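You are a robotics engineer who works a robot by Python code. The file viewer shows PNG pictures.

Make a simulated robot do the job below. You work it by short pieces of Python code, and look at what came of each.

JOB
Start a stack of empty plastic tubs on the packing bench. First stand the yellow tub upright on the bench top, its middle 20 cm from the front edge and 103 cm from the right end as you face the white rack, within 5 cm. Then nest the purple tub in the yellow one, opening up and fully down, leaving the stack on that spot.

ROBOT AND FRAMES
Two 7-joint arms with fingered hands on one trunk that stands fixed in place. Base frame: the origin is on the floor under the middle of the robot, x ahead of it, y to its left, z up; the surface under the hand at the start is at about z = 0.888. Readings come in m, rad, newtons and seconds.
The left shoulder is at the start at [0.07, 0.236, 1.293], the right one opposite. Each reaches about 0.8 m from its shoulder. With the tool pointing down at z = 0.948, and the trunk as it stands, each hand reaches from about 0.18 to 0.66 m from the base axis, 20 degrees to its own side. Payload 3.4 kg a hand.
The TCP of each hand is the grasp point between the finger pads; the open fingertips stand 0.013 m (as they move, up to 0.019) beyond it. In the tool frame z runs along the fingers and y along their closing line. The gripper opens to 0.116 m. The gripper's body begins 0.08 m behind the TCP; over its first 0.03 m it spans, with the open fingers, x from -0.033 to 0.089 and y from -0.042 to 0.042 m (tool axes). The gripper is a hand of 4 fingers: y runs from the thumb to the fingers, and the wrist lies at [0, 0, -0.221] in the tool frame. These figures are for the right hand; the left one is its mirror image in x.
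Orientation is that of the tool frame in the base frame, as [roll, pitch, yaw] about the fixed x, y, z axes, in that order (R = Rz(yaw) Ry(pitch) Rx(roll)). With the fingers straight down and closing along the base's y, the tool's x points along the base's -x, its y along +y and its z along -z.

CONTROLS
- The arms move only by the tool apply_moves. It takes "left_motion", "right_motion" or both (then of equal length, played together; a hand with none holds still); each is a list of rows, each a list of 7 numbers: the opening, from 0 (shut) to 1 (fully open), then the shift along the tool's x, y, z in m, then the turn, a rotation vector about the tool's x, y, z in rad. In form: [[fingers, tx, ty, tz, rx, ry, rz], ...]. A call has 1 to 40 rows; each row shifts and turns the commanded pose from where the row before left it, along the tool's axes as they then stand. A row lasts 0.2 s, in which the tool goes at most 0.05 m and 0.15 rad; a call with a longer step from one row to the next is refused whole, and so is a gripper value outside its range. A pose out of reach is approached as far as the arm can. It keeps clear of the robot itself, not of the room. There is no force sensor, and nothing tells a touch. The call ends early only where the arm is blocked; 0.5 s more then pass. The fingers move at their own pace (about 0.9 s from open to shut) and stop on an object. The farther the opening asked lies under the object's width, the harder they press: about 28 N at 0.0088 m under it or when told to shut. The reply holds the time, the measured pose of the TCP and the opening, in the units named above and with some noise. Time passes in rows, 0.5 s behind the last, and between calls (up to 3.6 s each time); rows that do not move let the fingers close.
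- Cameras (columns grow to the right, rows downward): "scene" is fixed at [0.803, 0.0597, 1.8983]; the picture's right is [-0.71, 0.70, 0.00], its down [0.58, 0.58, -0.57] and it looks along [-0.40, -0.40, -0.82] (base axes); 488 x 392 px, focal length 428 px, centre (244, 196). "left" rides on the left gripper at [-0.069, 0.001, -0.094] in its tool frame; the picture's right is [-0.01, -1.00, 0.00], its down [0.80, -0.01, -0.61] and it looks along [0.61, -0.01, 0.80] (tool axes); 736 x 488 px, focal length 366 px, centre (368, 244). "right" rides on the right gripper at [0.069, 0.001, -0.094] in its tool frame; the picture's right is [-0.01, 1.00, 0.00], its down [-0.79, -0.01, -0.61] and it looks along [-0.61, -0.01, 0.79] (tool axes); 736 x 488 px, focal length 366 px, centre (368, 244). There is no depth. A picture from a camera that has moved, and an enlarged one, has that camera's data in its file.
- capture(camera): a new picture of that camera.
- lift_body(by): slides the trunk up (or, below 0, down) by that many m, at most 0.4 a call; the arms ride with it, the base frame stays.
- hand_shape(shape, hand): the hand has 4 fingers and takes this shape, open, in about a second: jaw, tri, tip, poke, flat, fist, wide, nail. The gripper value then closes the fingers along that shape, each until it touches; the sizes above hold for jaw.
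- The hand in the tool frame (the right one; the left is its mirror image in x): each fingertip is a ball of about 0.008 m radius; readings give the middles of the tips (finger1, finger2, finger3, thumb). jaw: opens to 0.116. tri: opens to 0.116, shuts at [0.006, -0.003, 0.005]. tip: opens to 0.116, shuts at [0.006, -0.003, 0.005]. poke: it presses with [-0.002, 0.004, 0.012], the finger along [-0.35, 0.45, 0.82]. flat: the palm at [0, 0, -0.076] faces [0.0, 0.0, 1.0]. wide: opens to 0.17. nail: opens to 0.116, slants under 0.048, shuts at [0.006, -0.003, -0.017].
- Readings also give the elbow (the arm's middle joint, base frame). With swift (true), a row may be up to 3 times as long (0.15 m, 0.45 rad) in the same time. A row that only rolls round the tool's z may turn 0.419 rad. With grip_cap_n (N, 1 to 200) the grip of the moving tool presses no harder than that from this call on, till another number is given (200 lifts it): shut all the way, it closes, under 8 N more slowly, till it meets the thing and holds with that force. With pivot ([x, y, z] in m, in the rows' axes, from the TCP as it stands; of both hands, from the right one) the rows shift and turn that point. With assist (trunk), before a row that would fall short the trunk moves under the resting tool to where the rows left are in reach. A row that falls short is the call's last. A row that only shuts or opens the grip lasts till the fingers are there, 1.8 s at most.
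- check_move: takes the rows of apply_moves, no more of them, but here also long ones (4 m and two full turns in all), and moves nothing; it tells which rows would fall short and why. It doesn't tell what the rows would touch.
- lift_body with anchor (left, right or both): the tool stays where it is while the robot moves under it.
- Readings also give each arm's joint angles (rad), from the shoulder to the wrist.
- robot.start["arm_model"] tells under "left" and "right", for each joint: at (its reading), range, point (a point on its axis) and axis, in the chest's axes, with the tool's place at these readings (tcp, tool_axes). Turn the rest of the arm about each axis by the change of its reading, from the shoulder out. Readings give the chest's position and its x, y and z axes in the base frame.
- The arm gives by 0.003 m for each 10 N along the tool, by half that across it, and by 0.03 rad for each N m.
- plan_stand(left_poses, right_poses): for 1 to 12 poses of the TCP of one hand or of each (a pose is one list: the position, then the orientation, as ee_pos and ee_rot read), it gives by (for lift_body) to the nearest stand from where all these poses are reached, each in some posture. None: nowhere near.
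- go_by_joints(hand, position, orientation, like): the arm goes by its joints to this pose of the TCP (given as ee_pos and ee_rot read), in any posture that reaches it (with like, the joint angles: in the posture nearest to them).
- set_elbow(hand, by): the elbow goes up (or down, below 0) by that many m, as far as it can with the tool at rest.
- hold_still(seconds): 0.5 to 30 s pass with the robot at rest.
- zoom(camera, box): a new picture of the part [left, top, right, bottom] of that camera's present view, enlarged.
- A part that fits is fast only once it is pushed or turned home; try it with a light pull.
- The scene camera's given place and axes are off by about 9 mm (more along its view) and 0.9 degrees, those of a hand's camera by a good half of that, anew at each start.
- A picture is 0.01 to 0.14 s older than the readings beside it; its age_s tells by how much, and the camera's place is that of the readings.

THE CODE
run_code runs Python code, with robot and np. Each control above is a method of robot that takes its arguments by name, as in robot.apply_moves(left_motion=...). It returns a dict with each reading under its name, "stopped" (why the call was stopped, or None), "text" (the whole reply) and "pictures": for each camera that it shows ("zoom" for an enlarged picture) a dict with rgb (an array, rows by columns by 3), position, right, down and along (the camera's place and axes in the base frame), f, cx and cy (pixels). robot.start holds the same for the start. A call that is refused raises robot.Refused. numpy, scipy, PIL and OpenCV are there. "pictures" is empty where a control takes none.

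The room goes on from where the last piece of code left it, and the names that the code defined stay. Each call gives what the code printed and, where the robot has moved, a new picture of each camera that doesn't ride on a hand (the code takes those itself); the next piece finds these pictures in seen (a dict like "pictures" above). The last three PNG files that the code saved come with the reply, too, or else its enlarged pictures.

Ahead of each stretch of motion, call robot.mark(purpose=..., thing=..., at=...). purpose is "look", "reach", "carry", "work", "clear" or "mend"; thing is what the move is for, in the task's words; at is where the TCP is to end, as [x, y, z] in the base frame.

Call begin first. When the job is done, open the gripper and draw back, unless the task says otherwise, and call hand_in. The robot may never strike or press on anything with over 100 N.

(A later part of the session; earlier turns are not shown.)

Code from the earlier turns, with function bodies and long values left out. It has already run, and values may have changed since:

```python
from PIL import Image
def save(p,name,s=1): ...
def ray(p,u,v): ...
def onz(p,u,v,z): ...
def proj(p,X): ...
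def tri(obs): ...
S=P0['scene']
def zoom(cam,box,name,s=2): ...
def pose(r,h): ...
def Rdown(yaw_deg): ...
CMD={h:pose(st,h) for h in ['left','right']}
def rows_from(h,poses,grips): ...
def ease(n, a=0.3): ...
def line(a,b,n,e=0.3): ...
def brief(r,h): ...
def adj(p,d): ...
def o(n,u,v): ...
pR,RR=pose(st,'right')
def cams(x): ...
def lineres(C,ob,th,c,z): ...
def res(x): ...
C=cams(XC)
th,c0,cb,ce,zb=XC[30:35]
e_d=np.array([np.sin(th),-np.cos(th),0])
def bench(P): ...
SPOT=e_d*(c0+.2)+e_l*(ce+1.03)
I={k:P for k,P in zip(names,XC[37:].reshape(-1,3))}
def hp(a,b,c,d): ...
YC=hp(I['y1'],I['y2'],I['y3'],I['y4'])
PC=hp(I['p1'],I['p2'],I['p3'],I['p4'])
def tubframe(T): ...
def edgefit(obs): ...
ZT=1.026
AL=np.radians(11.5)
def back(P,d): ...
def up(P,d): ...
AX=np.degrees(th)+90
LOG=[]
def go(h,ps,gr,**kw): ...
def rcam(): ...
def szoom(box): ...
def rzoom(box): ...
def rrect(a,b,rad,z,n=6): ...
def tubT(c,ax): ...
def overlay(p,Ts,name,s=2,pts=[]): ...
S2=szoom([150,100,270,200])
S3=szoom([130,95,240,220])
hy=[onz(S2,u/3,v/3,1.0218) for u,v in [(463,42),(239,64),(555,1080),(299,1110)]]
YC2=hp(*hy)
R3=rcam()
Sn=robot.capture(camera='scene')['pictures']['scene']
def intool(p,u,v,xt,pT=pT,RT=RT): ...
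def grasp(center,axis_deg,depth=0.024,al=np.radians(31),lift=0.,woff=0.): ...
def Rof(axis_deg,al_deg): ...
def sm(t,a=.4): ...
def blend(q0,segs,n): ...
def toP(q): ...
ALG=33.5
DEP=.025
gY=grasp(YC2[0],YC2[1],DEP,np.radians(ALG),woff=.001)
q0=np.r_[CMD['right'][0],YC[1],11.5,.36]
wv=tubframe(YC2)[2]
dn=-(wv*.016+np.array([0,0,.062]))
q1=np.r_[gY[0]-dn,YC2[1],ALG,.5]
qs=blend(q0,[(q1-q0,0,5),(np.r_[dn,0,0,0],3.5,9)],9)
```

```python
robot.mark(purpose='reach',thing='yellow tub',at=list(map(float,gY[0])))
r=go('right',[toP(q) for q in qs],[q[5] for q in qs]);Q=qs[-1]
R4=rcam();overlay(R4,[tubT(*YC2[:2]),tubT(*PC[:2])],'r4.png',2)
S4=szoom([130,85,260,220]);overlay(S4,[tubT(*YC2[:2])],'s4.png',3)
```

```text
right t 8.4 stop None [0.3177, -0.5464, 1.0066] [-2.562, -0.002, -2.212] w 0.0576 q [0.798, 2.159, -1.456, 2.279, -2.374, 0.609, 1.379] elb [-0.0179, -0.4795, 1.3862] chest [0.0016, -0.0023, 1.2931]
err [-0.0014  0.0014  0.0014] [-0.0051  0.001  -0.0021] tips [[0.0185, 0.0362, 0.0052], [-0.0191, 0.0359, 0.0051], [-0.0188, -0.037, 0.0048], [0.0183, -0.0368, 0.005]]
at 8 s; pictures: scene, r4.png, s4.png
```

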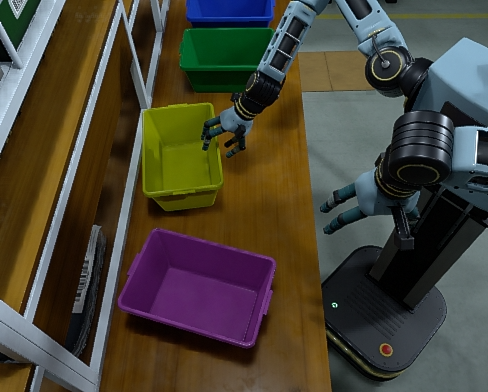

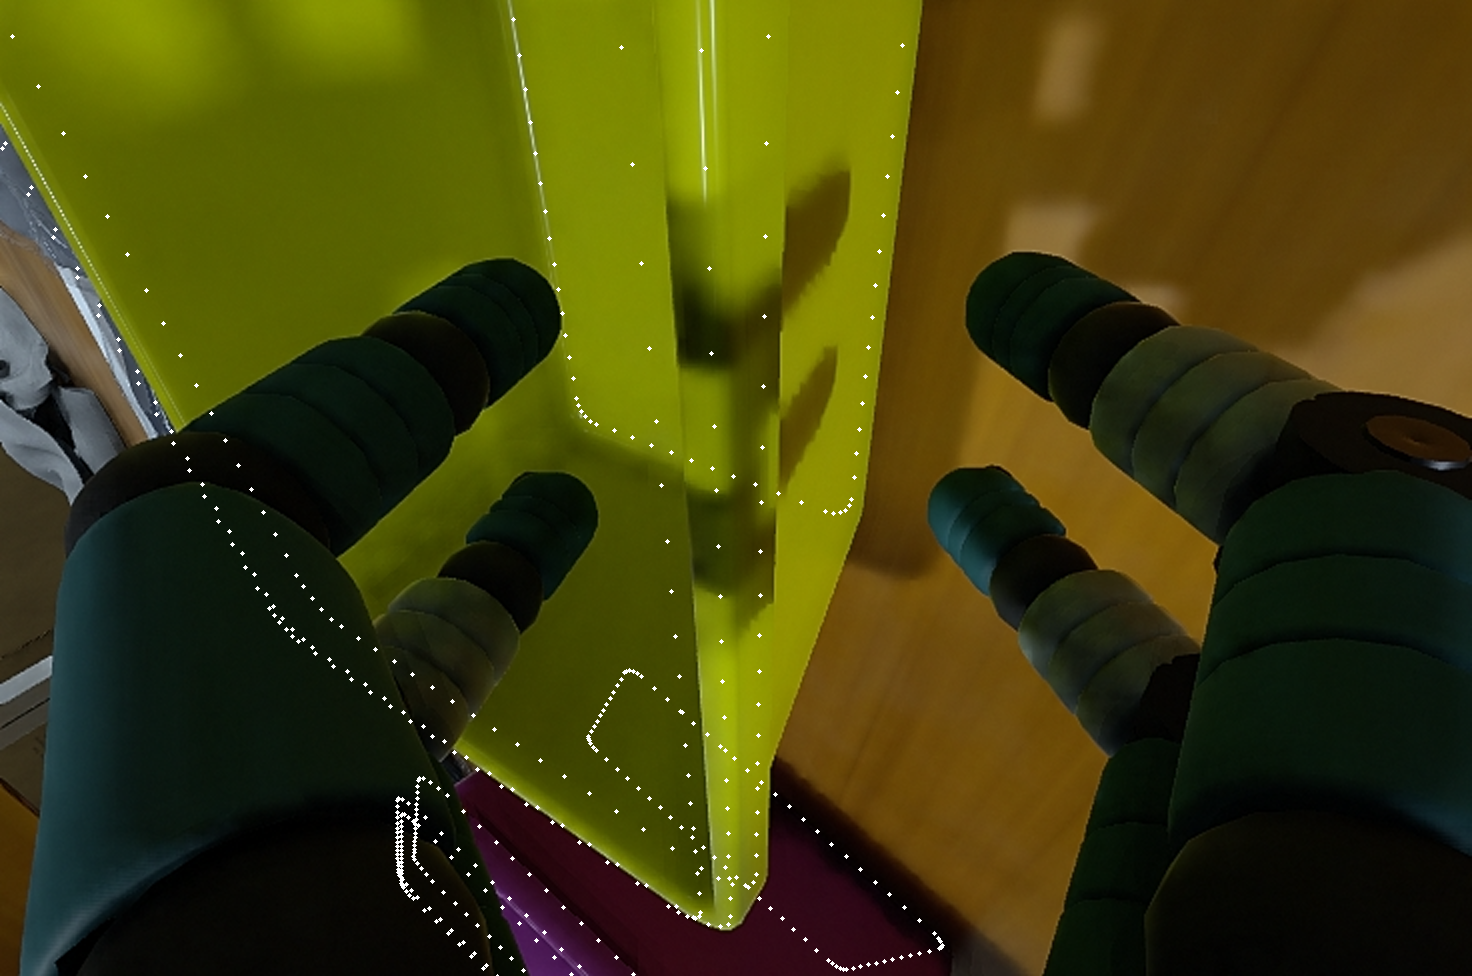

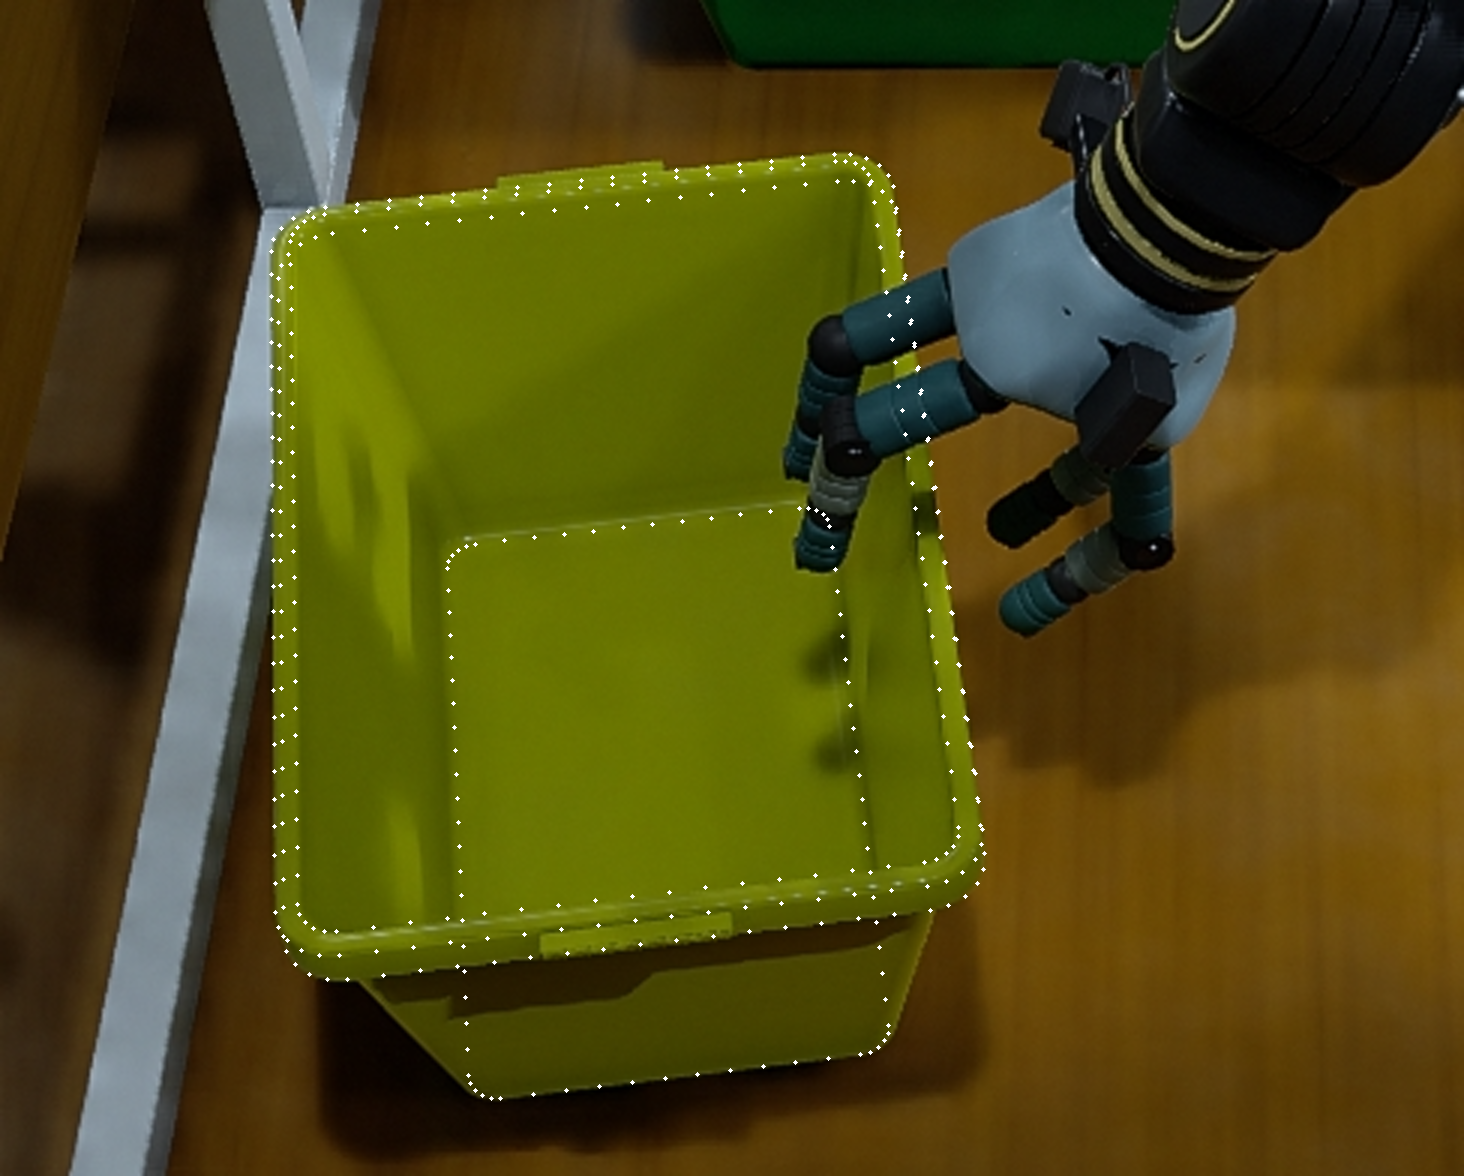

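```python
robot.mark(purpose='reach',thing='yellow tub',at=list(map(float,gY[0])))
r=go('right',[CMD['right']],[0.])
gS=grasp(SPOT,AX,DEP,np.radians(ALG),woff=.001)
robot.mark(purpose='carry',thing='yellow tub',at=list(map(float,gS[0])))
Q[5]=0
qs=blend(Q,[(np.r_[wv[:2]*.01,.04,0,0,0],0,4)],4)
r=go('right',[toP(q) for q in qs],[0]*4);Q=qs[-1]
def rel(T,P): return P[1].T@(T[0]-P[0]),P[1].T@T[1]
def comp(P,D): return P[0]+P[1]@D[0],P[1]@D[1]
DY0=rel(tubT(*YC2[:2]),pose(LOG[-2],'right'))
Tn=comp(DY0,pose(r,'right'))if False else comp(pose(r,'right'),DY0)
R5=rcam();overlay(R5,[Tn],'r5.png',2)
S5=szoom([130,85,260,220]);overlay(S5,[Tn],'s5.png',3)
```

```text
right t 11.8 stop None [0.3178, -0.5468, 1.0055] [-2.568, -0.001, -2.213] w 0.0026 q [0.792, 2.155, -1.449, 2.274, -2.358, 0.609, 1.37] elb [-0.0186, -0.4814, 1.3841] chest [0.0018, -0.0027, 1.2931]
err [-0.0013  0.001   0.0003] [-0.0111  0.0008 -0.0007] tips [[0.019, 0.0058, 0.0029], [-0.0195, 0.0046, 0.0033], [-0.019, -0.0068, 0.005], [0.0187, -0.0082, 0.0033]]
right t 13.7 stop None [0.3081, -0.5394, 1.0471] [-2.556, 0.002, -2.213] w 0.0026 q [0.78, 2.295, -1.353, 2.36, -2.197, 0.6, 1.271] elb [-0.0372, -0.4608, 1.4131] chest [0.0017, -0.0026, 1.2931]
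err [-0.003   0.0024  0.0019] [ 0.0009 -0.0018  0.001 ] tips [[0.0193, 0.0037, 0.0023], [-0.0195, 0.0046, 0.0033], [-0.019, -0.0068, 0.005], [0.0187, -0.0082, 0.0033]]
at 14 s; pictures: scene, r5.png, s5.png
```

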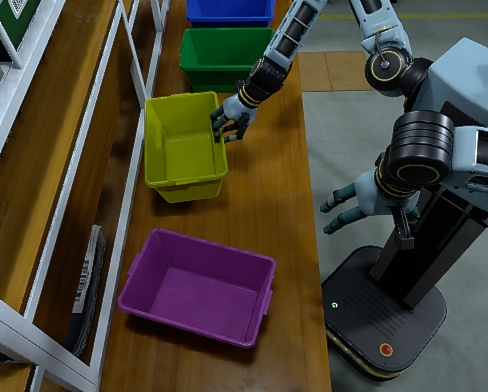

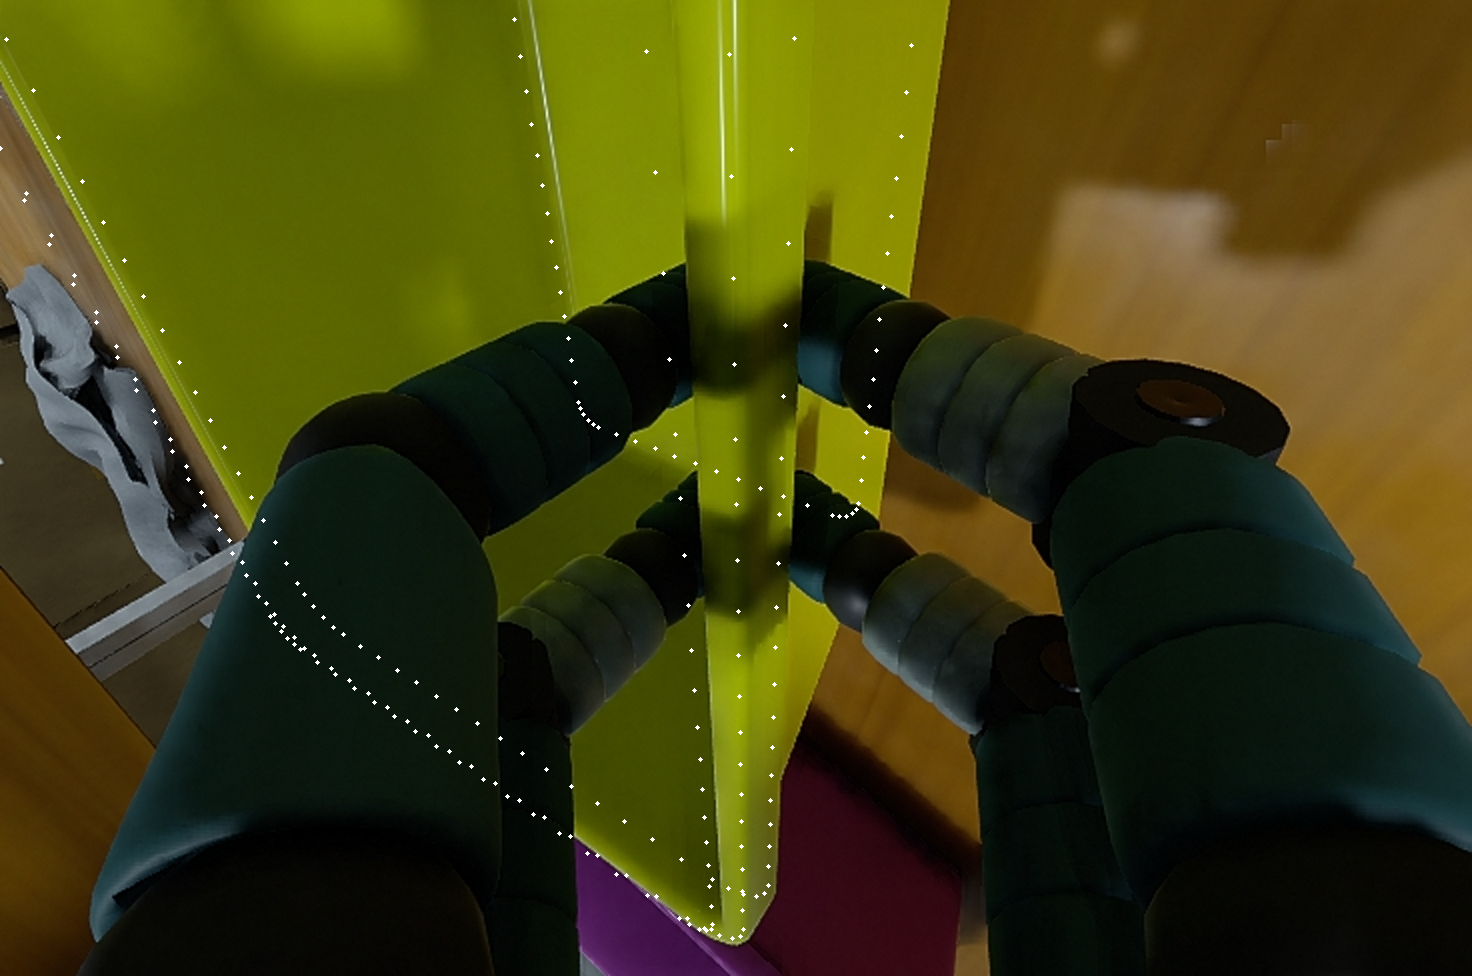

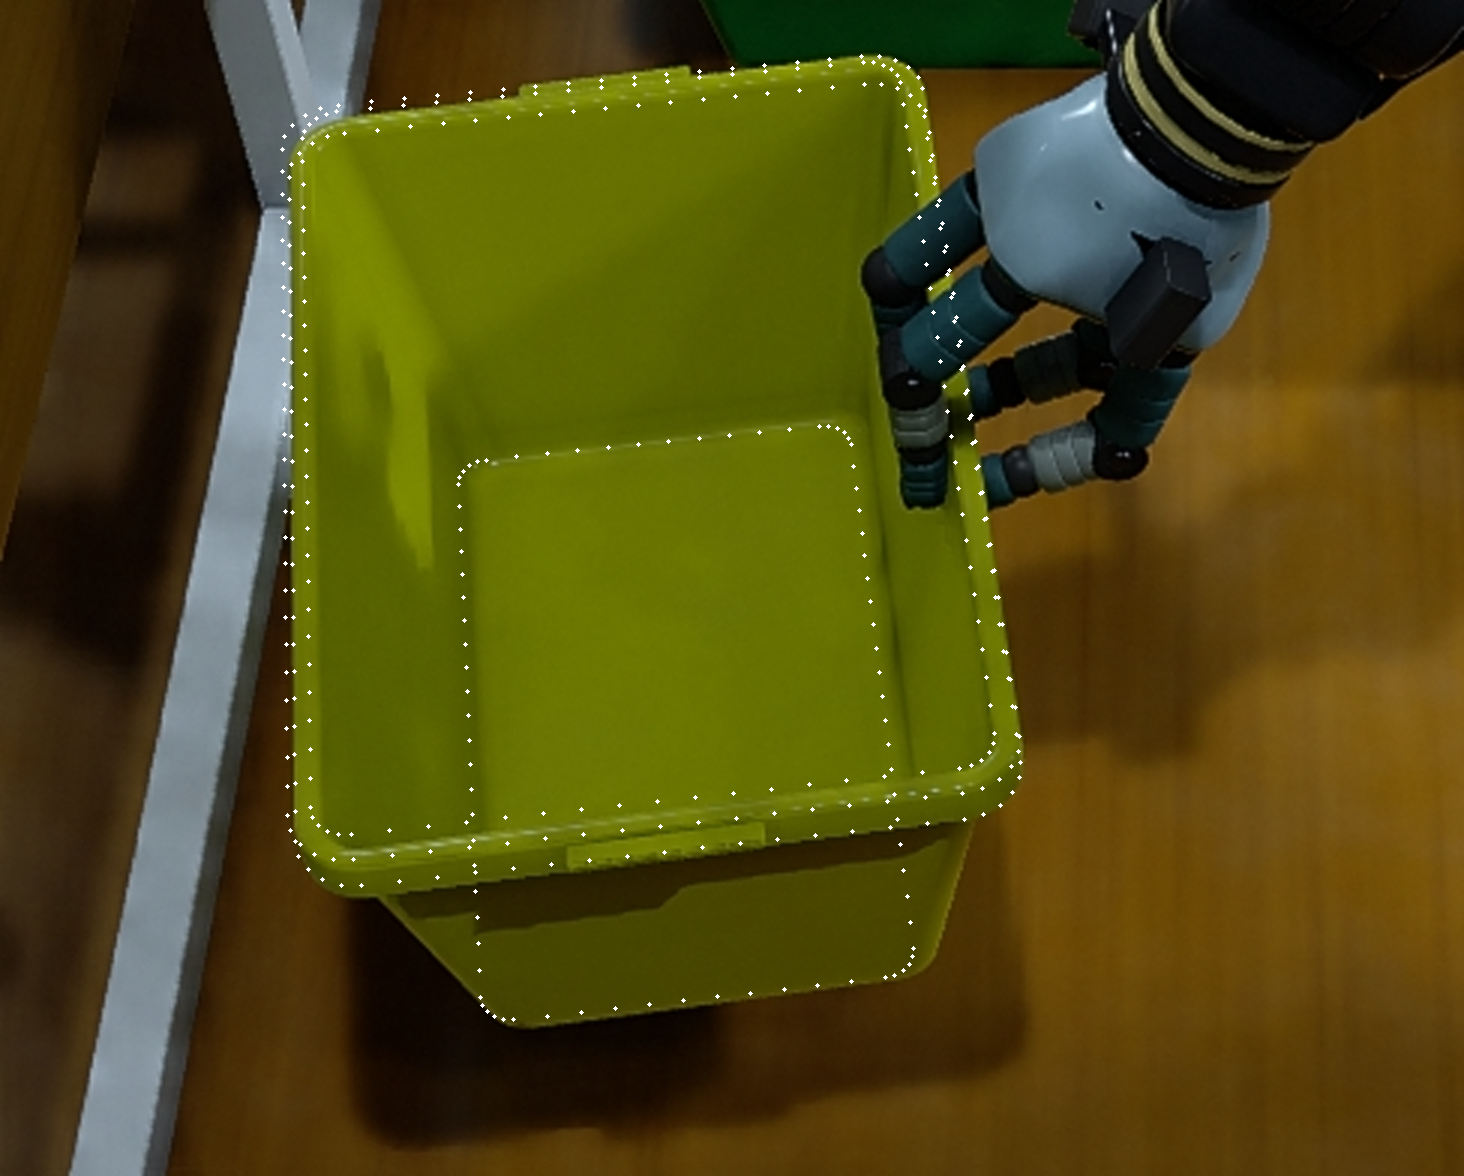

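```python
from matplotlib.path import Path as _P
```

```text
Traceback (most recent call last):
  File "code20", line 2, in <module>
    from matplotlib.path import Path as _P
ModuleNotFoundError: No module named 'matplotlib'
at 14 s; pictures: none, as the robot has not moved
```

```python
OUT=rrect(.159,.1025,.018,0)
def outline(c,ax):
    t,Rm=tubT(c,ax);return (OUT@Rm.T+t)[:,:2]
def gap(A,B): return np.sqrt(((A[:,None]-B[None])**2).sum(2)).min()
gm=(I['g1']+I['g2'])/2;GC=gm-e_d*.1585
OG=outline(GC,AX);OP=outline(PC[0],PC[1])
def handT(q,al=ALG): return grasp(q[:2],q[3],DEP,np.radians(al),lift=q[2],woff=.001)
t0=np.r_[YC2[0][:2]+wv[:2]*.01,.04,YC2[1]]
print(handT(t0)[0]-CMD['right'][0])
n=17
ts=blend(t0,[(np.r_[SPOT[:2]-t0[:2],0,0],0,11),(np.r_[0,0,0,AX-t0[3]],-0.0,14.6),(np.r_[0,0,-.04,0],11.5,17)],n)
def blend2(q0,segs,n):
    out=[]
    for k in range(1,n+1):
        q=np.array(q0,float)
        for d,t0,t1,a in segs: q=q+np.array(d,float)*sm((k-t0)/(t1-t0),a)
        out.append(q)
    return out
ts=blend2(t0,[(np.r_[SPOT[:2]-t0[:2],0,0],0,10,.3),(np.r_[0,0,0,AX-t0[3]],0,14,.25),(np.r_[0,0,-.04,0],10.5,17,.4)],n)
for q in ts:
    O=outline(q[:2],q[3]);d=O@e_d[:2]-c0
    print(np.round(q,3),'purple',round(gap(O,OP),3),'green',round(gap(O,OG),3),'d',np.round([d.min(),d.max()],3))
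ps=[handT(q) for q in ts]
print(robot.check_move(right_motion=rows_from('right',ps,[0]*n))['text'])
```

```text
[0. 0. 0.]
[ 0.384 -0.597  0.04  54.307] purple 0.089 green 0.148 d [0.227 0.475]
[ 0.372 -0.593  0.04  57.64 ] purple 0.09 green 0.14 d [0.209 0.472]
[ 0.354 -0.585  0.04  63.196] purple 0.1 green 0.128 d [0.179 0.464]
[ 0.332 -0.576  0.04  70.696] purple 0.118 green 0.115 d [0.144 0.455]
[ 0.309 -0.567  0.04  78.474] purple 0.139 green 0.105 d [0.111 0.444]
[ 0.287 -0.558  0.04  86.252] purple 0.163 green 0.098 d [0.081 0.43 ]
[ 0.265 -0.549  0.04  94.03 ] purple 0.189 green 0.094 d [0.053 0.413]
[  0.246  -0.542   0.04  101.808] purple 0.216 green 0.094 d [0.032 0.397]
[  0.235  -0.537   0.04  109.586] purple 0.24 green 0.101 d [0.022 0.385]
[  0.231  -0.536   0.04  117.364] purple 0.26 green 0.113 d [0.022 0.378]
[  0.231  -0.536   0.04  124.865] purple 0.251 green 0.128 d [0.029 0.371]
[  0.231  -0.536   0.036 130.42 ] purple 0.238 green 0.141 d [0.035 0.365]
[  0.231  -0.536   0.028 133.754] purple 0.231 green 0.149 d [0.039 0.361]
[  0.231  -0.536   0.017 134.865] purple 0.228 green 0.151 d [0.041 0.359]
[  0.231  -0.536   0.008 134.865] purple 0.228 green 0.151 d [0.041 0.359]
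[  0.231  -0.536   0.002 134.865] purple 0.228 green 0.151 d [0.041 0.359]
[  0.231  -0.536   0.    134.865] purple 0.228 green 0.151 d [0.041 0.359]
right hand would fall short: row 5, 6, 7, 8 (row 5: joint 2 at its end (1 is at the shoulder); short by 0.021 m and 0.105 rad; another posture of the arm reaches the last pose; with assist the robot looks for a place from which the rows are in reach)
right fingertips at the last pose, as now bent (base frame): [[0.175, -0.616, 1.001], [0.147, -0.589, 1.001], [0.155, -0.582, 1.006], [0.182, -0.609, 1.008]]
at 14 s; pictures: scene
```

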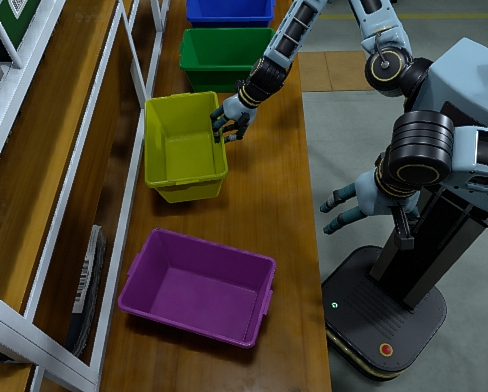

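```python
for (a,b) in [(0,13),(0,15),(1,15),(2,15)]:
    n=17
    ts=blend2(t0,[(np.r_[SPOT[:2]-t0[:2],0,0],a,b,.35),(np.r_[0,0,0,AX-t0[3]],0,13,.22),(np.r_[0,0,-.04,0],11,17,.4)],n)
    ps=[handT(q) for q in ts]
    dm=max((outline(q[:2],q[3])@e_d[:2]-c0).max() for q in ts);gp=min(gap(outline(q[:2],q[3]),OP) for q in ts)
    wd=min(np.linalg.norm(p[0]-p[1][:,2]*.221-[.07,-.236,1.293]) for p in ps)
    print(a,b,round(dm,3),round(gp,3),round(wd,3),np.linalg.norm(np.array(rows_from('right',ps,[0]*n))[:,4:],axis=1).max(),robot.check_move(right_motion=rows_from('right',ps,[0]*n))['text'].split('\n')[0])
```

```text
0 13 0.484 0.086 0.281 0.14057188420564762 every row is in reach
0 15 0.491 0.085 0.281 0.14057188420564762 every row is in reach
1 15 0.499 0.083 0.283 0.14057188420564762 every row is in reach
2 15 0.507 0.08 0.283 0.14057188420564762 every row is in reach
at 14 s; pictures: scene
```

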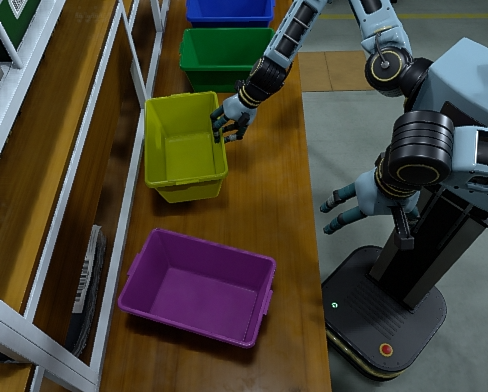

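```python
n=17
ts=blend2(t0,[(np.r_[SPOT[:2]-t0[:2],0,0],0,13.5,.35),(np.r_[0,0,0,AX-t0[3]],0,13,.22),(np.r_[0,0,-.04,0],11,17,.4)],n)
ps=[handT(q) for q in ts]
robot.mark(purpose='carry',thing='yellow tub',at=list(map(float,ps[-1][0])))
r=go('right',ps,[0]*n)
R6=rcam();overlay(R6,[tubT(SPOT,AX)],'r6.png',2)
S6=szoom([170,70,320,190]);overlay(S6,[tubT(SPOT,AX)],'s6.png',3)
```

```text
right t 18.3 stop None [0.1635, -0.6004, 1.007] [-2.553, 0.001, -0.792] w 0.003 q [-0.208, 2.155, -1.497, 1.511, -2.531, -1.169, 0.401] elb [0.0984, -0.479, 1.4164] chest [0.0016, -0.0029, 1.2937]
err [-0.0002  0.0026  0.0018] [0.0039 0.0015 0.0041] tips [[0.0193, 0.0037, 0.0023], [-0.019, 0.0042, 0.002], [-0.019, -0.0068, 0.005], [0.0187, -0.0082, 0.0033]]
at 18 s; pictures: scene, r6.png, s6.png
```

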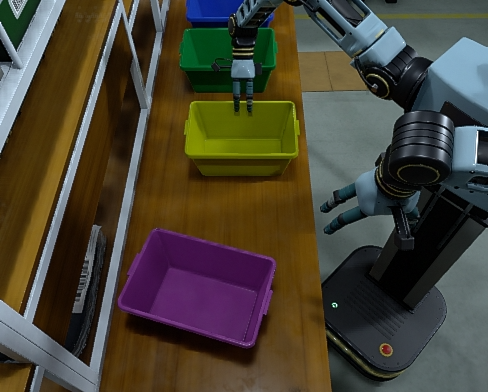

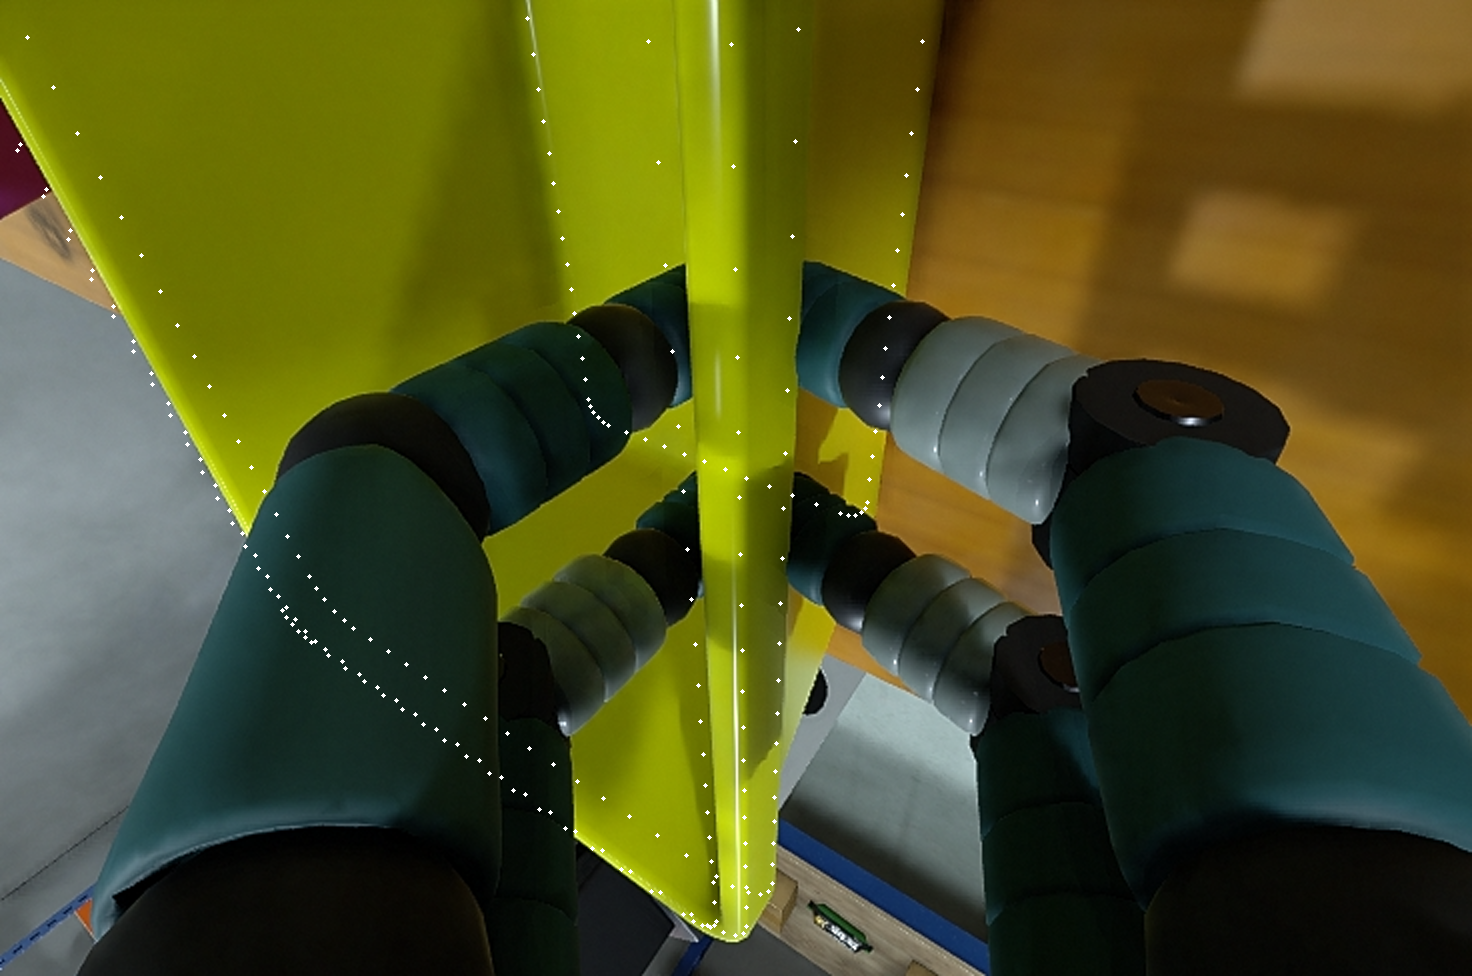

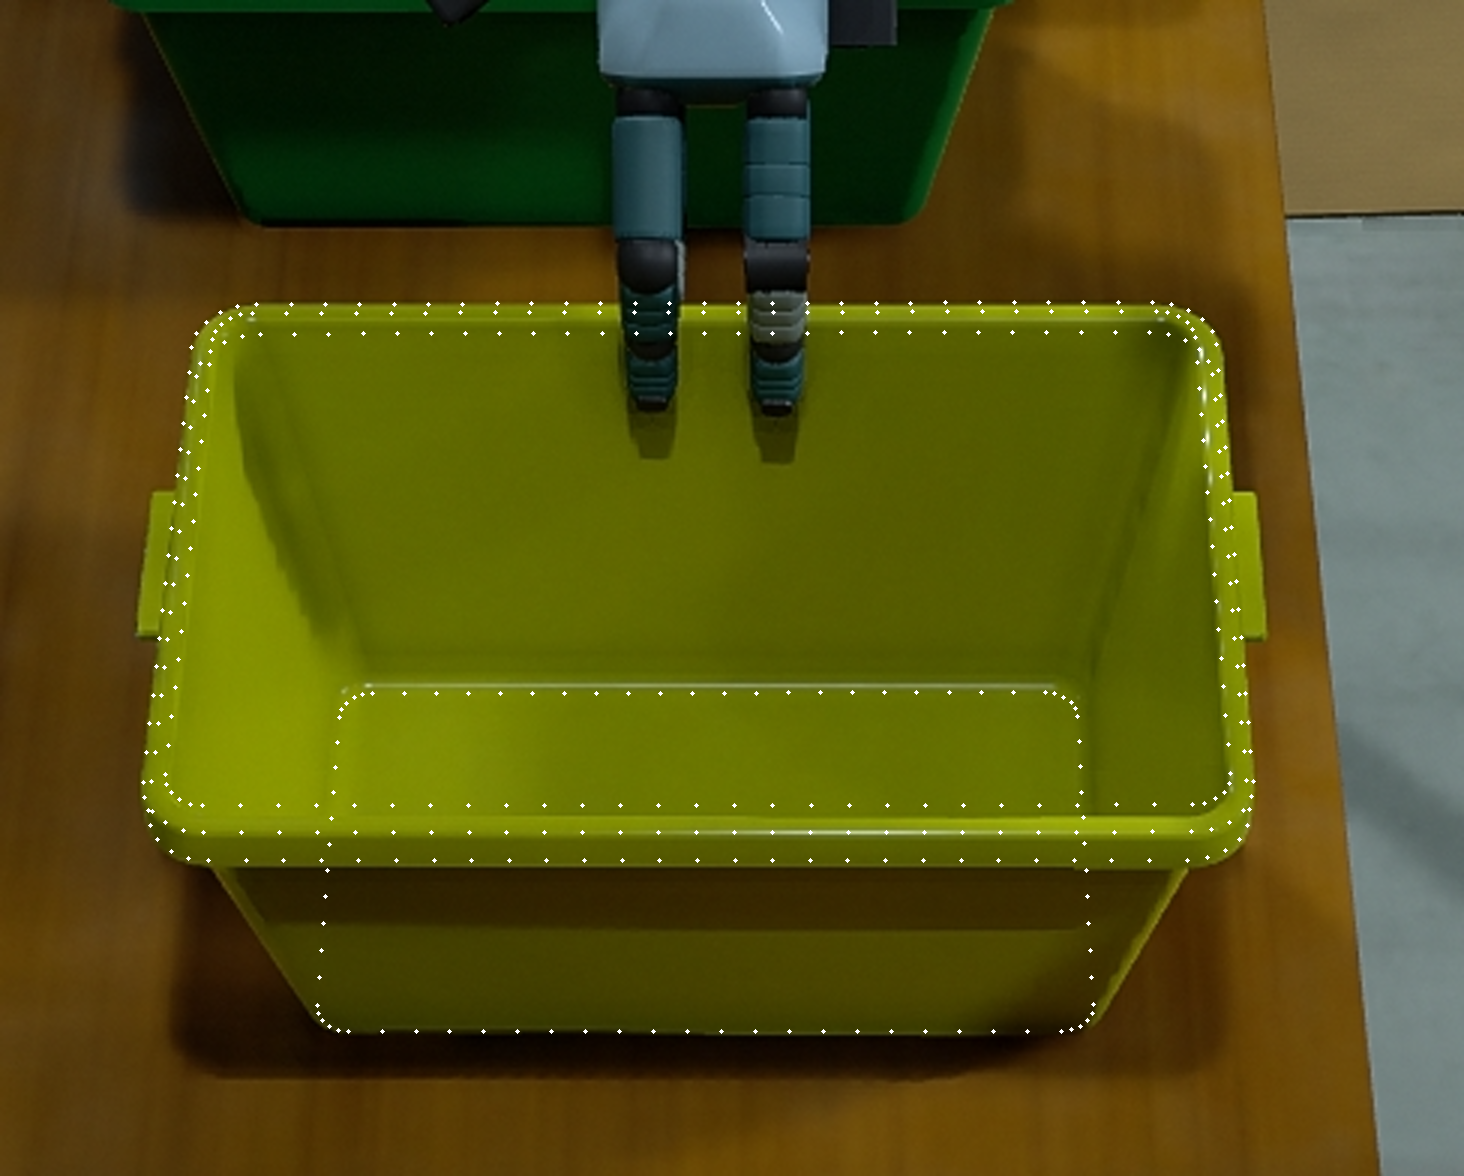

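```python
gP=grasp(PC[0],PC[1],DEP,np.radians(ALG),woff=.001)
Q=np.r_[CMD['right'][0],AX,ALG,.5]
wS=tubframe((SPOT,AX))[2];wP=tubframe(PC)[2]
upS=wS*.016+[0,0,.078]
dnP=-(wP*.016+np.array([0,0,.068]))
qpre=np.r_[gP[0]-dnP,PC[1],ALG,.5]
n=19
qs=blend2(Q,[(np.r_[upS,0,0,0],0,5,.4),(qpre-Q-np.r_[upS,0,0,0],3.5,19,.27)],n)
for q in qs[:8]:
    p,Rm=toP(q);hw=q[5]*.058+.008
    t=[p+Rm@np.array([0,s*hw,.005]) for s in (1,-1)]
    print(np.round(q,3),[(round(float((a-SPOT)@wS),3),round(float(a[2]),3)) for a in t])
ps=[toP(q) for q in qs]
c=robot.check_move(right_motion=rows_from('right',ps,[.5]*n));print(c['text'],np.linalg.norm(np.array(rows_from('right',ps,[.5]*n))[:,1:4],axis=1).max())
if 'every row is in reach' in c['text']:
    robot.mark(purpose='clear',thing='yellow tub',at=list(map(float,Q[:3]+upS)))
    r=go('right',[CMD['right']],[.5])
    robot.mark(purpose='reach',thing='purple tub',at=list(map(float,gP[0])))
    r=go('right',ps,[.5]*n);Q=qs[-1]
    R7=rcam();overlay(R7,[tubT(*PC[:2])],'r7.png',2)
    S7=szoom([170,80,320,190]);overlay(S7,[tubT(SPOT,AX)],'s7.png',3)
    S8=szoom([110,200,290,360]);overlay(S8,[tubT(*PC[:2])],'s8.png',3)
```

```text
[  0.163  -0.604   1.012 134.865  33.5     0.5  ] [(0.125, 0.987), (0.063, 1.028)]
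[  0.16   -0.607   1.031 134.865  33.5     0.5  ] [(0.129, 1.007), (0.067, 1.047)]
[  0.156  -0.61    1.057 134.865  33.5     0.5  ] [(0.134, 1.033), (0.072, 1.073)]
[  0.154  -0.613   1.077 134.823  33.5     0.5  ] [(0.137, 1.052), (0.075, 1.093)]
[  0.161  -0.607   1.083 134.484  33.5     0.5  ] [(0.128, 1.058), (0.066, 1.099)]
[  0.177  -0.595   1.083 133.808  33.5     0.5  ] [(0.108, 1.058), (0.047, 1.099)]
[  0.2    -0.577   1.082 132.793  33.5     0.5  ] [(0.079, 1.057), (0.017, 1.098)]
[  0.231  -0.553   1.081 131.457  33.5     0.5  ] [(0.04, 1.056), (-0.022, 1.097)]
every row is in reach
right fingertips at the last pose, as now bent (base frame): [[0.53, -0.342, 1.07], [0.512, -0.309, 1.07], [0.521, -0.304, 1.074], [0.539, -0.337, 1.076]] 0.041530607478842727
right t 19.5 stop None [0.1624, -0.6002, 1.0056] [-2.553, 0.003, -0.792] w 0.0572 q [-0.209, 2.154, -1.494, 1.511, -2.531, -1.166, 0.401] elb [0.0984, -0.479, 1.4164] chest [0.0015, -0.0026, 1.2937]
err [-0.0013  0.0028  0.0004] [ 0.0039 -0.0001  0.0052] tips [[0.0194, 0.0372, 0.0039], [-0.0187, 0.0363, 0.0041], [-0.0189, -0.038, 0.0055], [0.0199, -0.0375, 0.0042]]
right t 23.8 stop None [0.522, -0.3233, 1.0733] [-2.556, 0.005, -1.064] w 0.0575 q [-0.49, 2.569, -0.161, 1.941, -2.798, -0.257, 1.803] elb [0.2027, -0.3875, 1.4802] chest [0.0035, -0.0014, 1.2947]
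err [-0.0018  0.0032  0.0001] [ 0.0009 -0.006   0.    ] tips [[0.0194, 0.0372, 0.0039], [-0.0189, 0.036, 0.0045], [-0.0189, -0.038, 0.0055], [0.0199, -0.0375, 0.0042]]
at 24 s; pictures: scene, r7.png, s7.png, s8.png
```

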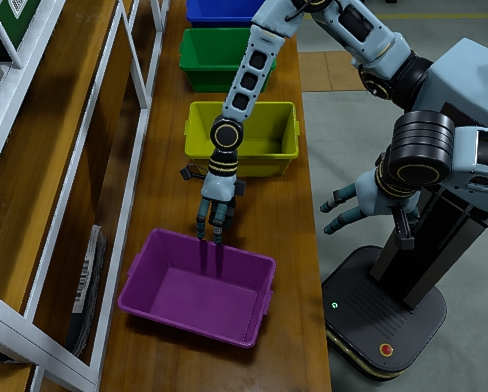

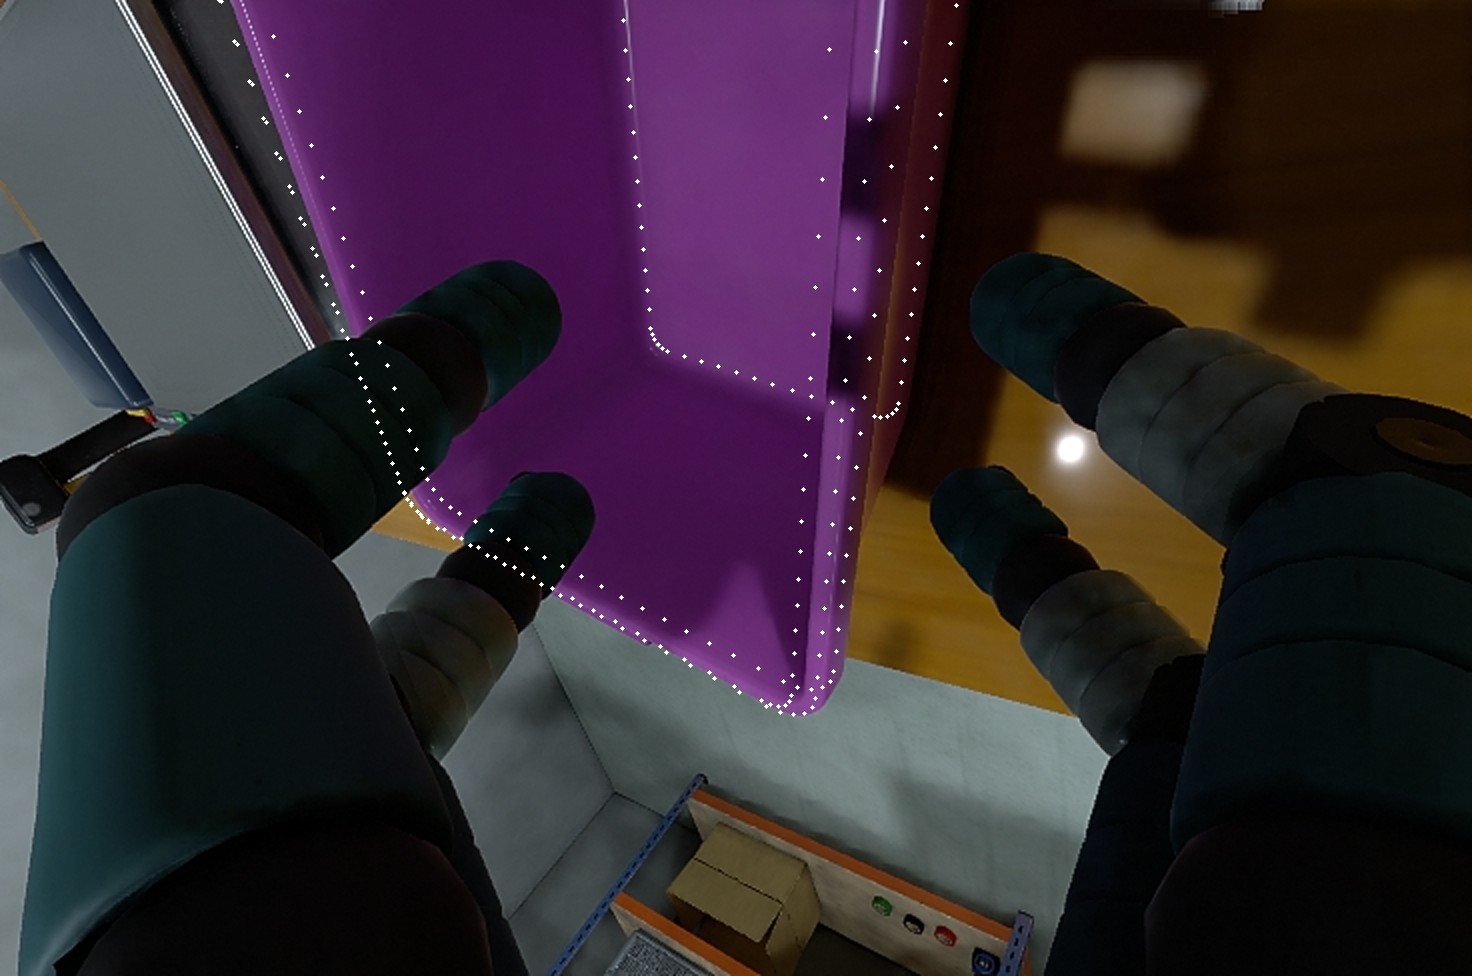

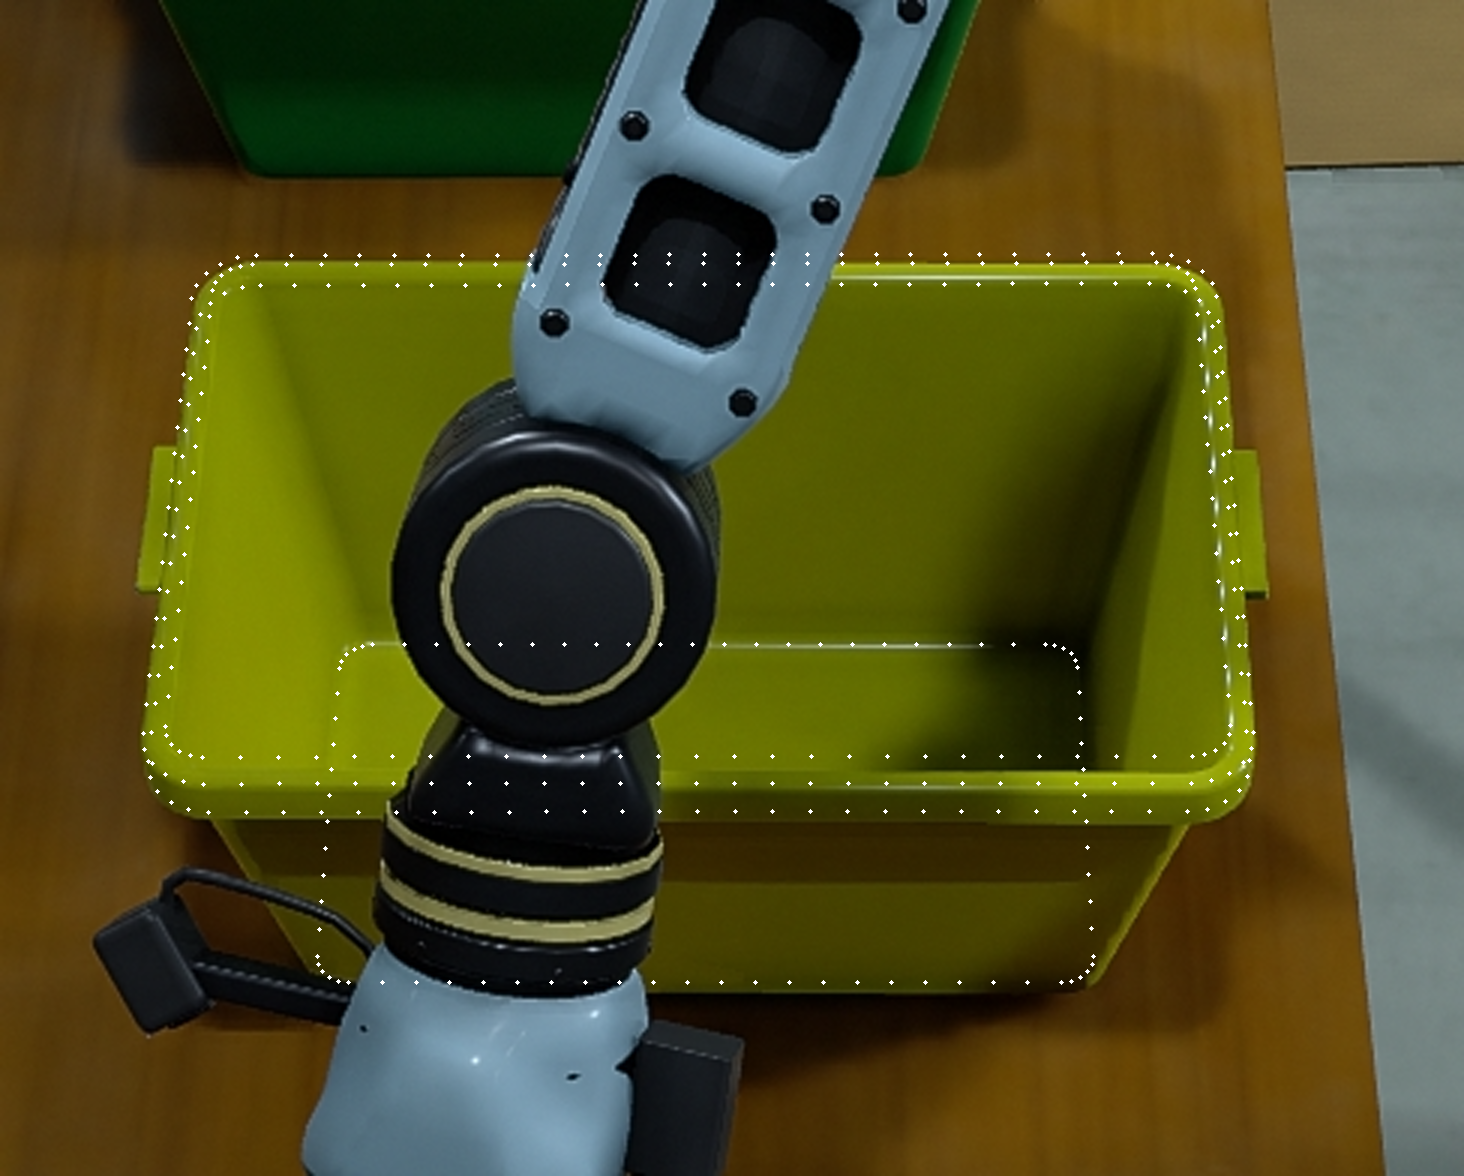

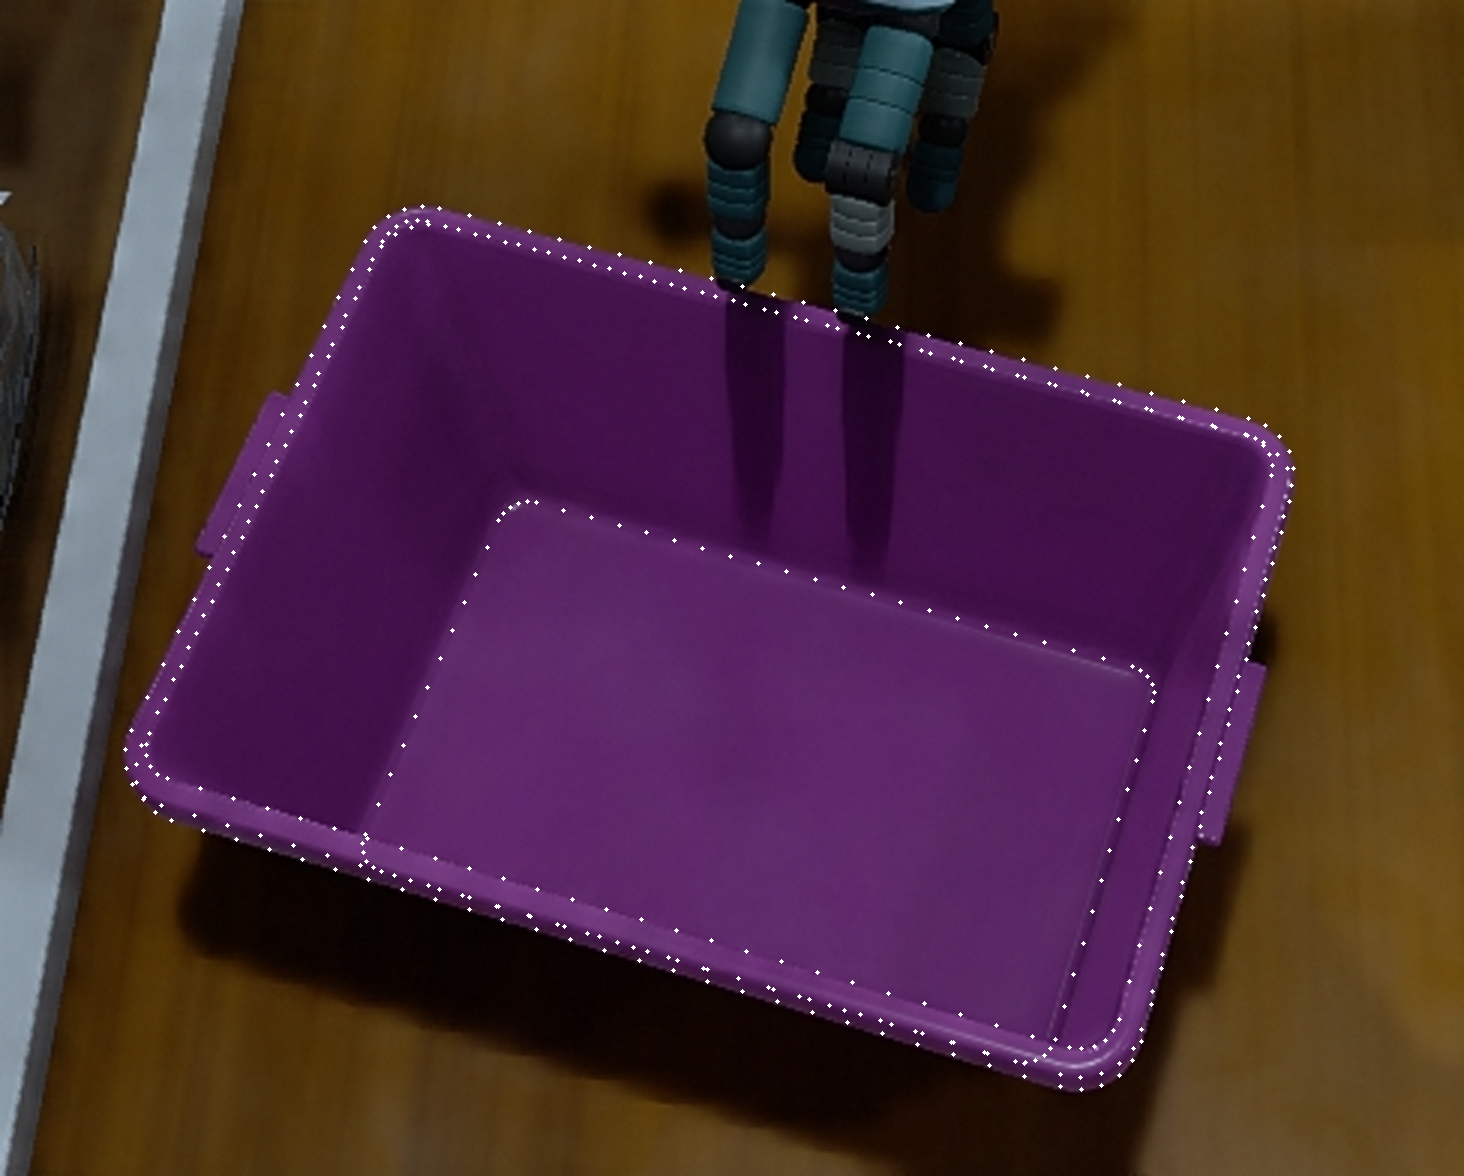

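```python
hy=[onz(S7,u/3,v/3,1.0218) for u,v in [(155,447),(136,587),(1256,451),(1268,594)]]
YS=hp(*hy);print(YS,bench(YS[0]))
qd=blend2(Q,[(np.r_[dnP,0,0,0],0,5,.4)],5)
pd=[toP(q) for q in qd]
tp0=np.r_[PC[0][:2],0,PC[1]]
def carry(h=.175,n=20,a=3.5):
    return blend2(tp0,[(np.r_[0,0,h,0],0,8,.4),(np.r_[YS[0][:2]-tp0[:2],0,YS[1]-tp0[3]],a,n,.3)],n)
ts=carry()
OY=outline(YS[0],YS[1])
for q in ts: print(np.round(q,3),round(gap(outline(q[:2],q[3]),OY),3))
pc=[handT(q) for q in ts]
pl=[handT(np.r_[YS[0][:2],z,YS[1]]) for z in (.14,.1,.06,.035)]
seq=pd+pc+pl
print(robot.check_move(right_motion=rows_from('right',seq,[.5]*len(seq)))['text'])
```

```text
(array([ 0.2334, -0.5328,  1.0218]), np.float64(134.36931904231167), np.float64(0.3182307020284245)) [0.1994 1.0337]
[  0.621  -0.273   0.006 118.85 ] 0.226
[  0.621  -0.273   0.023 118.85 ] 0.226
[  0.621  -0.273   0.051 118.85 ] 0.226
[  0.62   -0.273   0.088 118.884] 0.225
[  0.614  -0.278   0.124 119.155] 0.217
[  0.6    -0.287   0.152 119.698] 0.202
[  0.58   -0.301   0.169 120.513] 0.18
[  0.552  -0.319   0.175 121.598] 0.15
[  0.52   -0.341   0.175 122.914] 0.113
[  0.486  -0.363   0.175 124.258] 0.076
[  0.452  -0.386   0.175 125.602] 0.038
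[  0.419  -0.408   0.175 126.946] 0.001
[  0.385  -0.431   0.175 128.289] 0.001
[  0.352  -0.453   0.175 129.633] 0.005
[  0.318  -0.476   0.175 130.977] 0.001
[  0.288  -0.496   0.175 132.198] 0.001
[  0.264  -0.512   0.175 133.148] 0.002
[  0.247  -0.524   0.175 133.826] 0.002
[  0.237  -0.531   0.175 134.234] 0.001
[  0.233  -0.533   0.175 134.369] 0.0
right hand would fall short: row 9, 10, 12 (row 9: joint 2, 5 at its end (1 is at the shoulder); short by 0.023 m and 0.0 rad; another posture of the arm reaches the last pose; with assist the robot looks for a place from which the rows are in reach)
right fingertips at the last pose, as now bent (base frame): [[0.157, -0.631, 1.017], [0.131, -0.604, 1.016], [0.175, -0.56, 1.057], [0.201, -0.588, 1.058]]
at 24 s; pictures: scene
```

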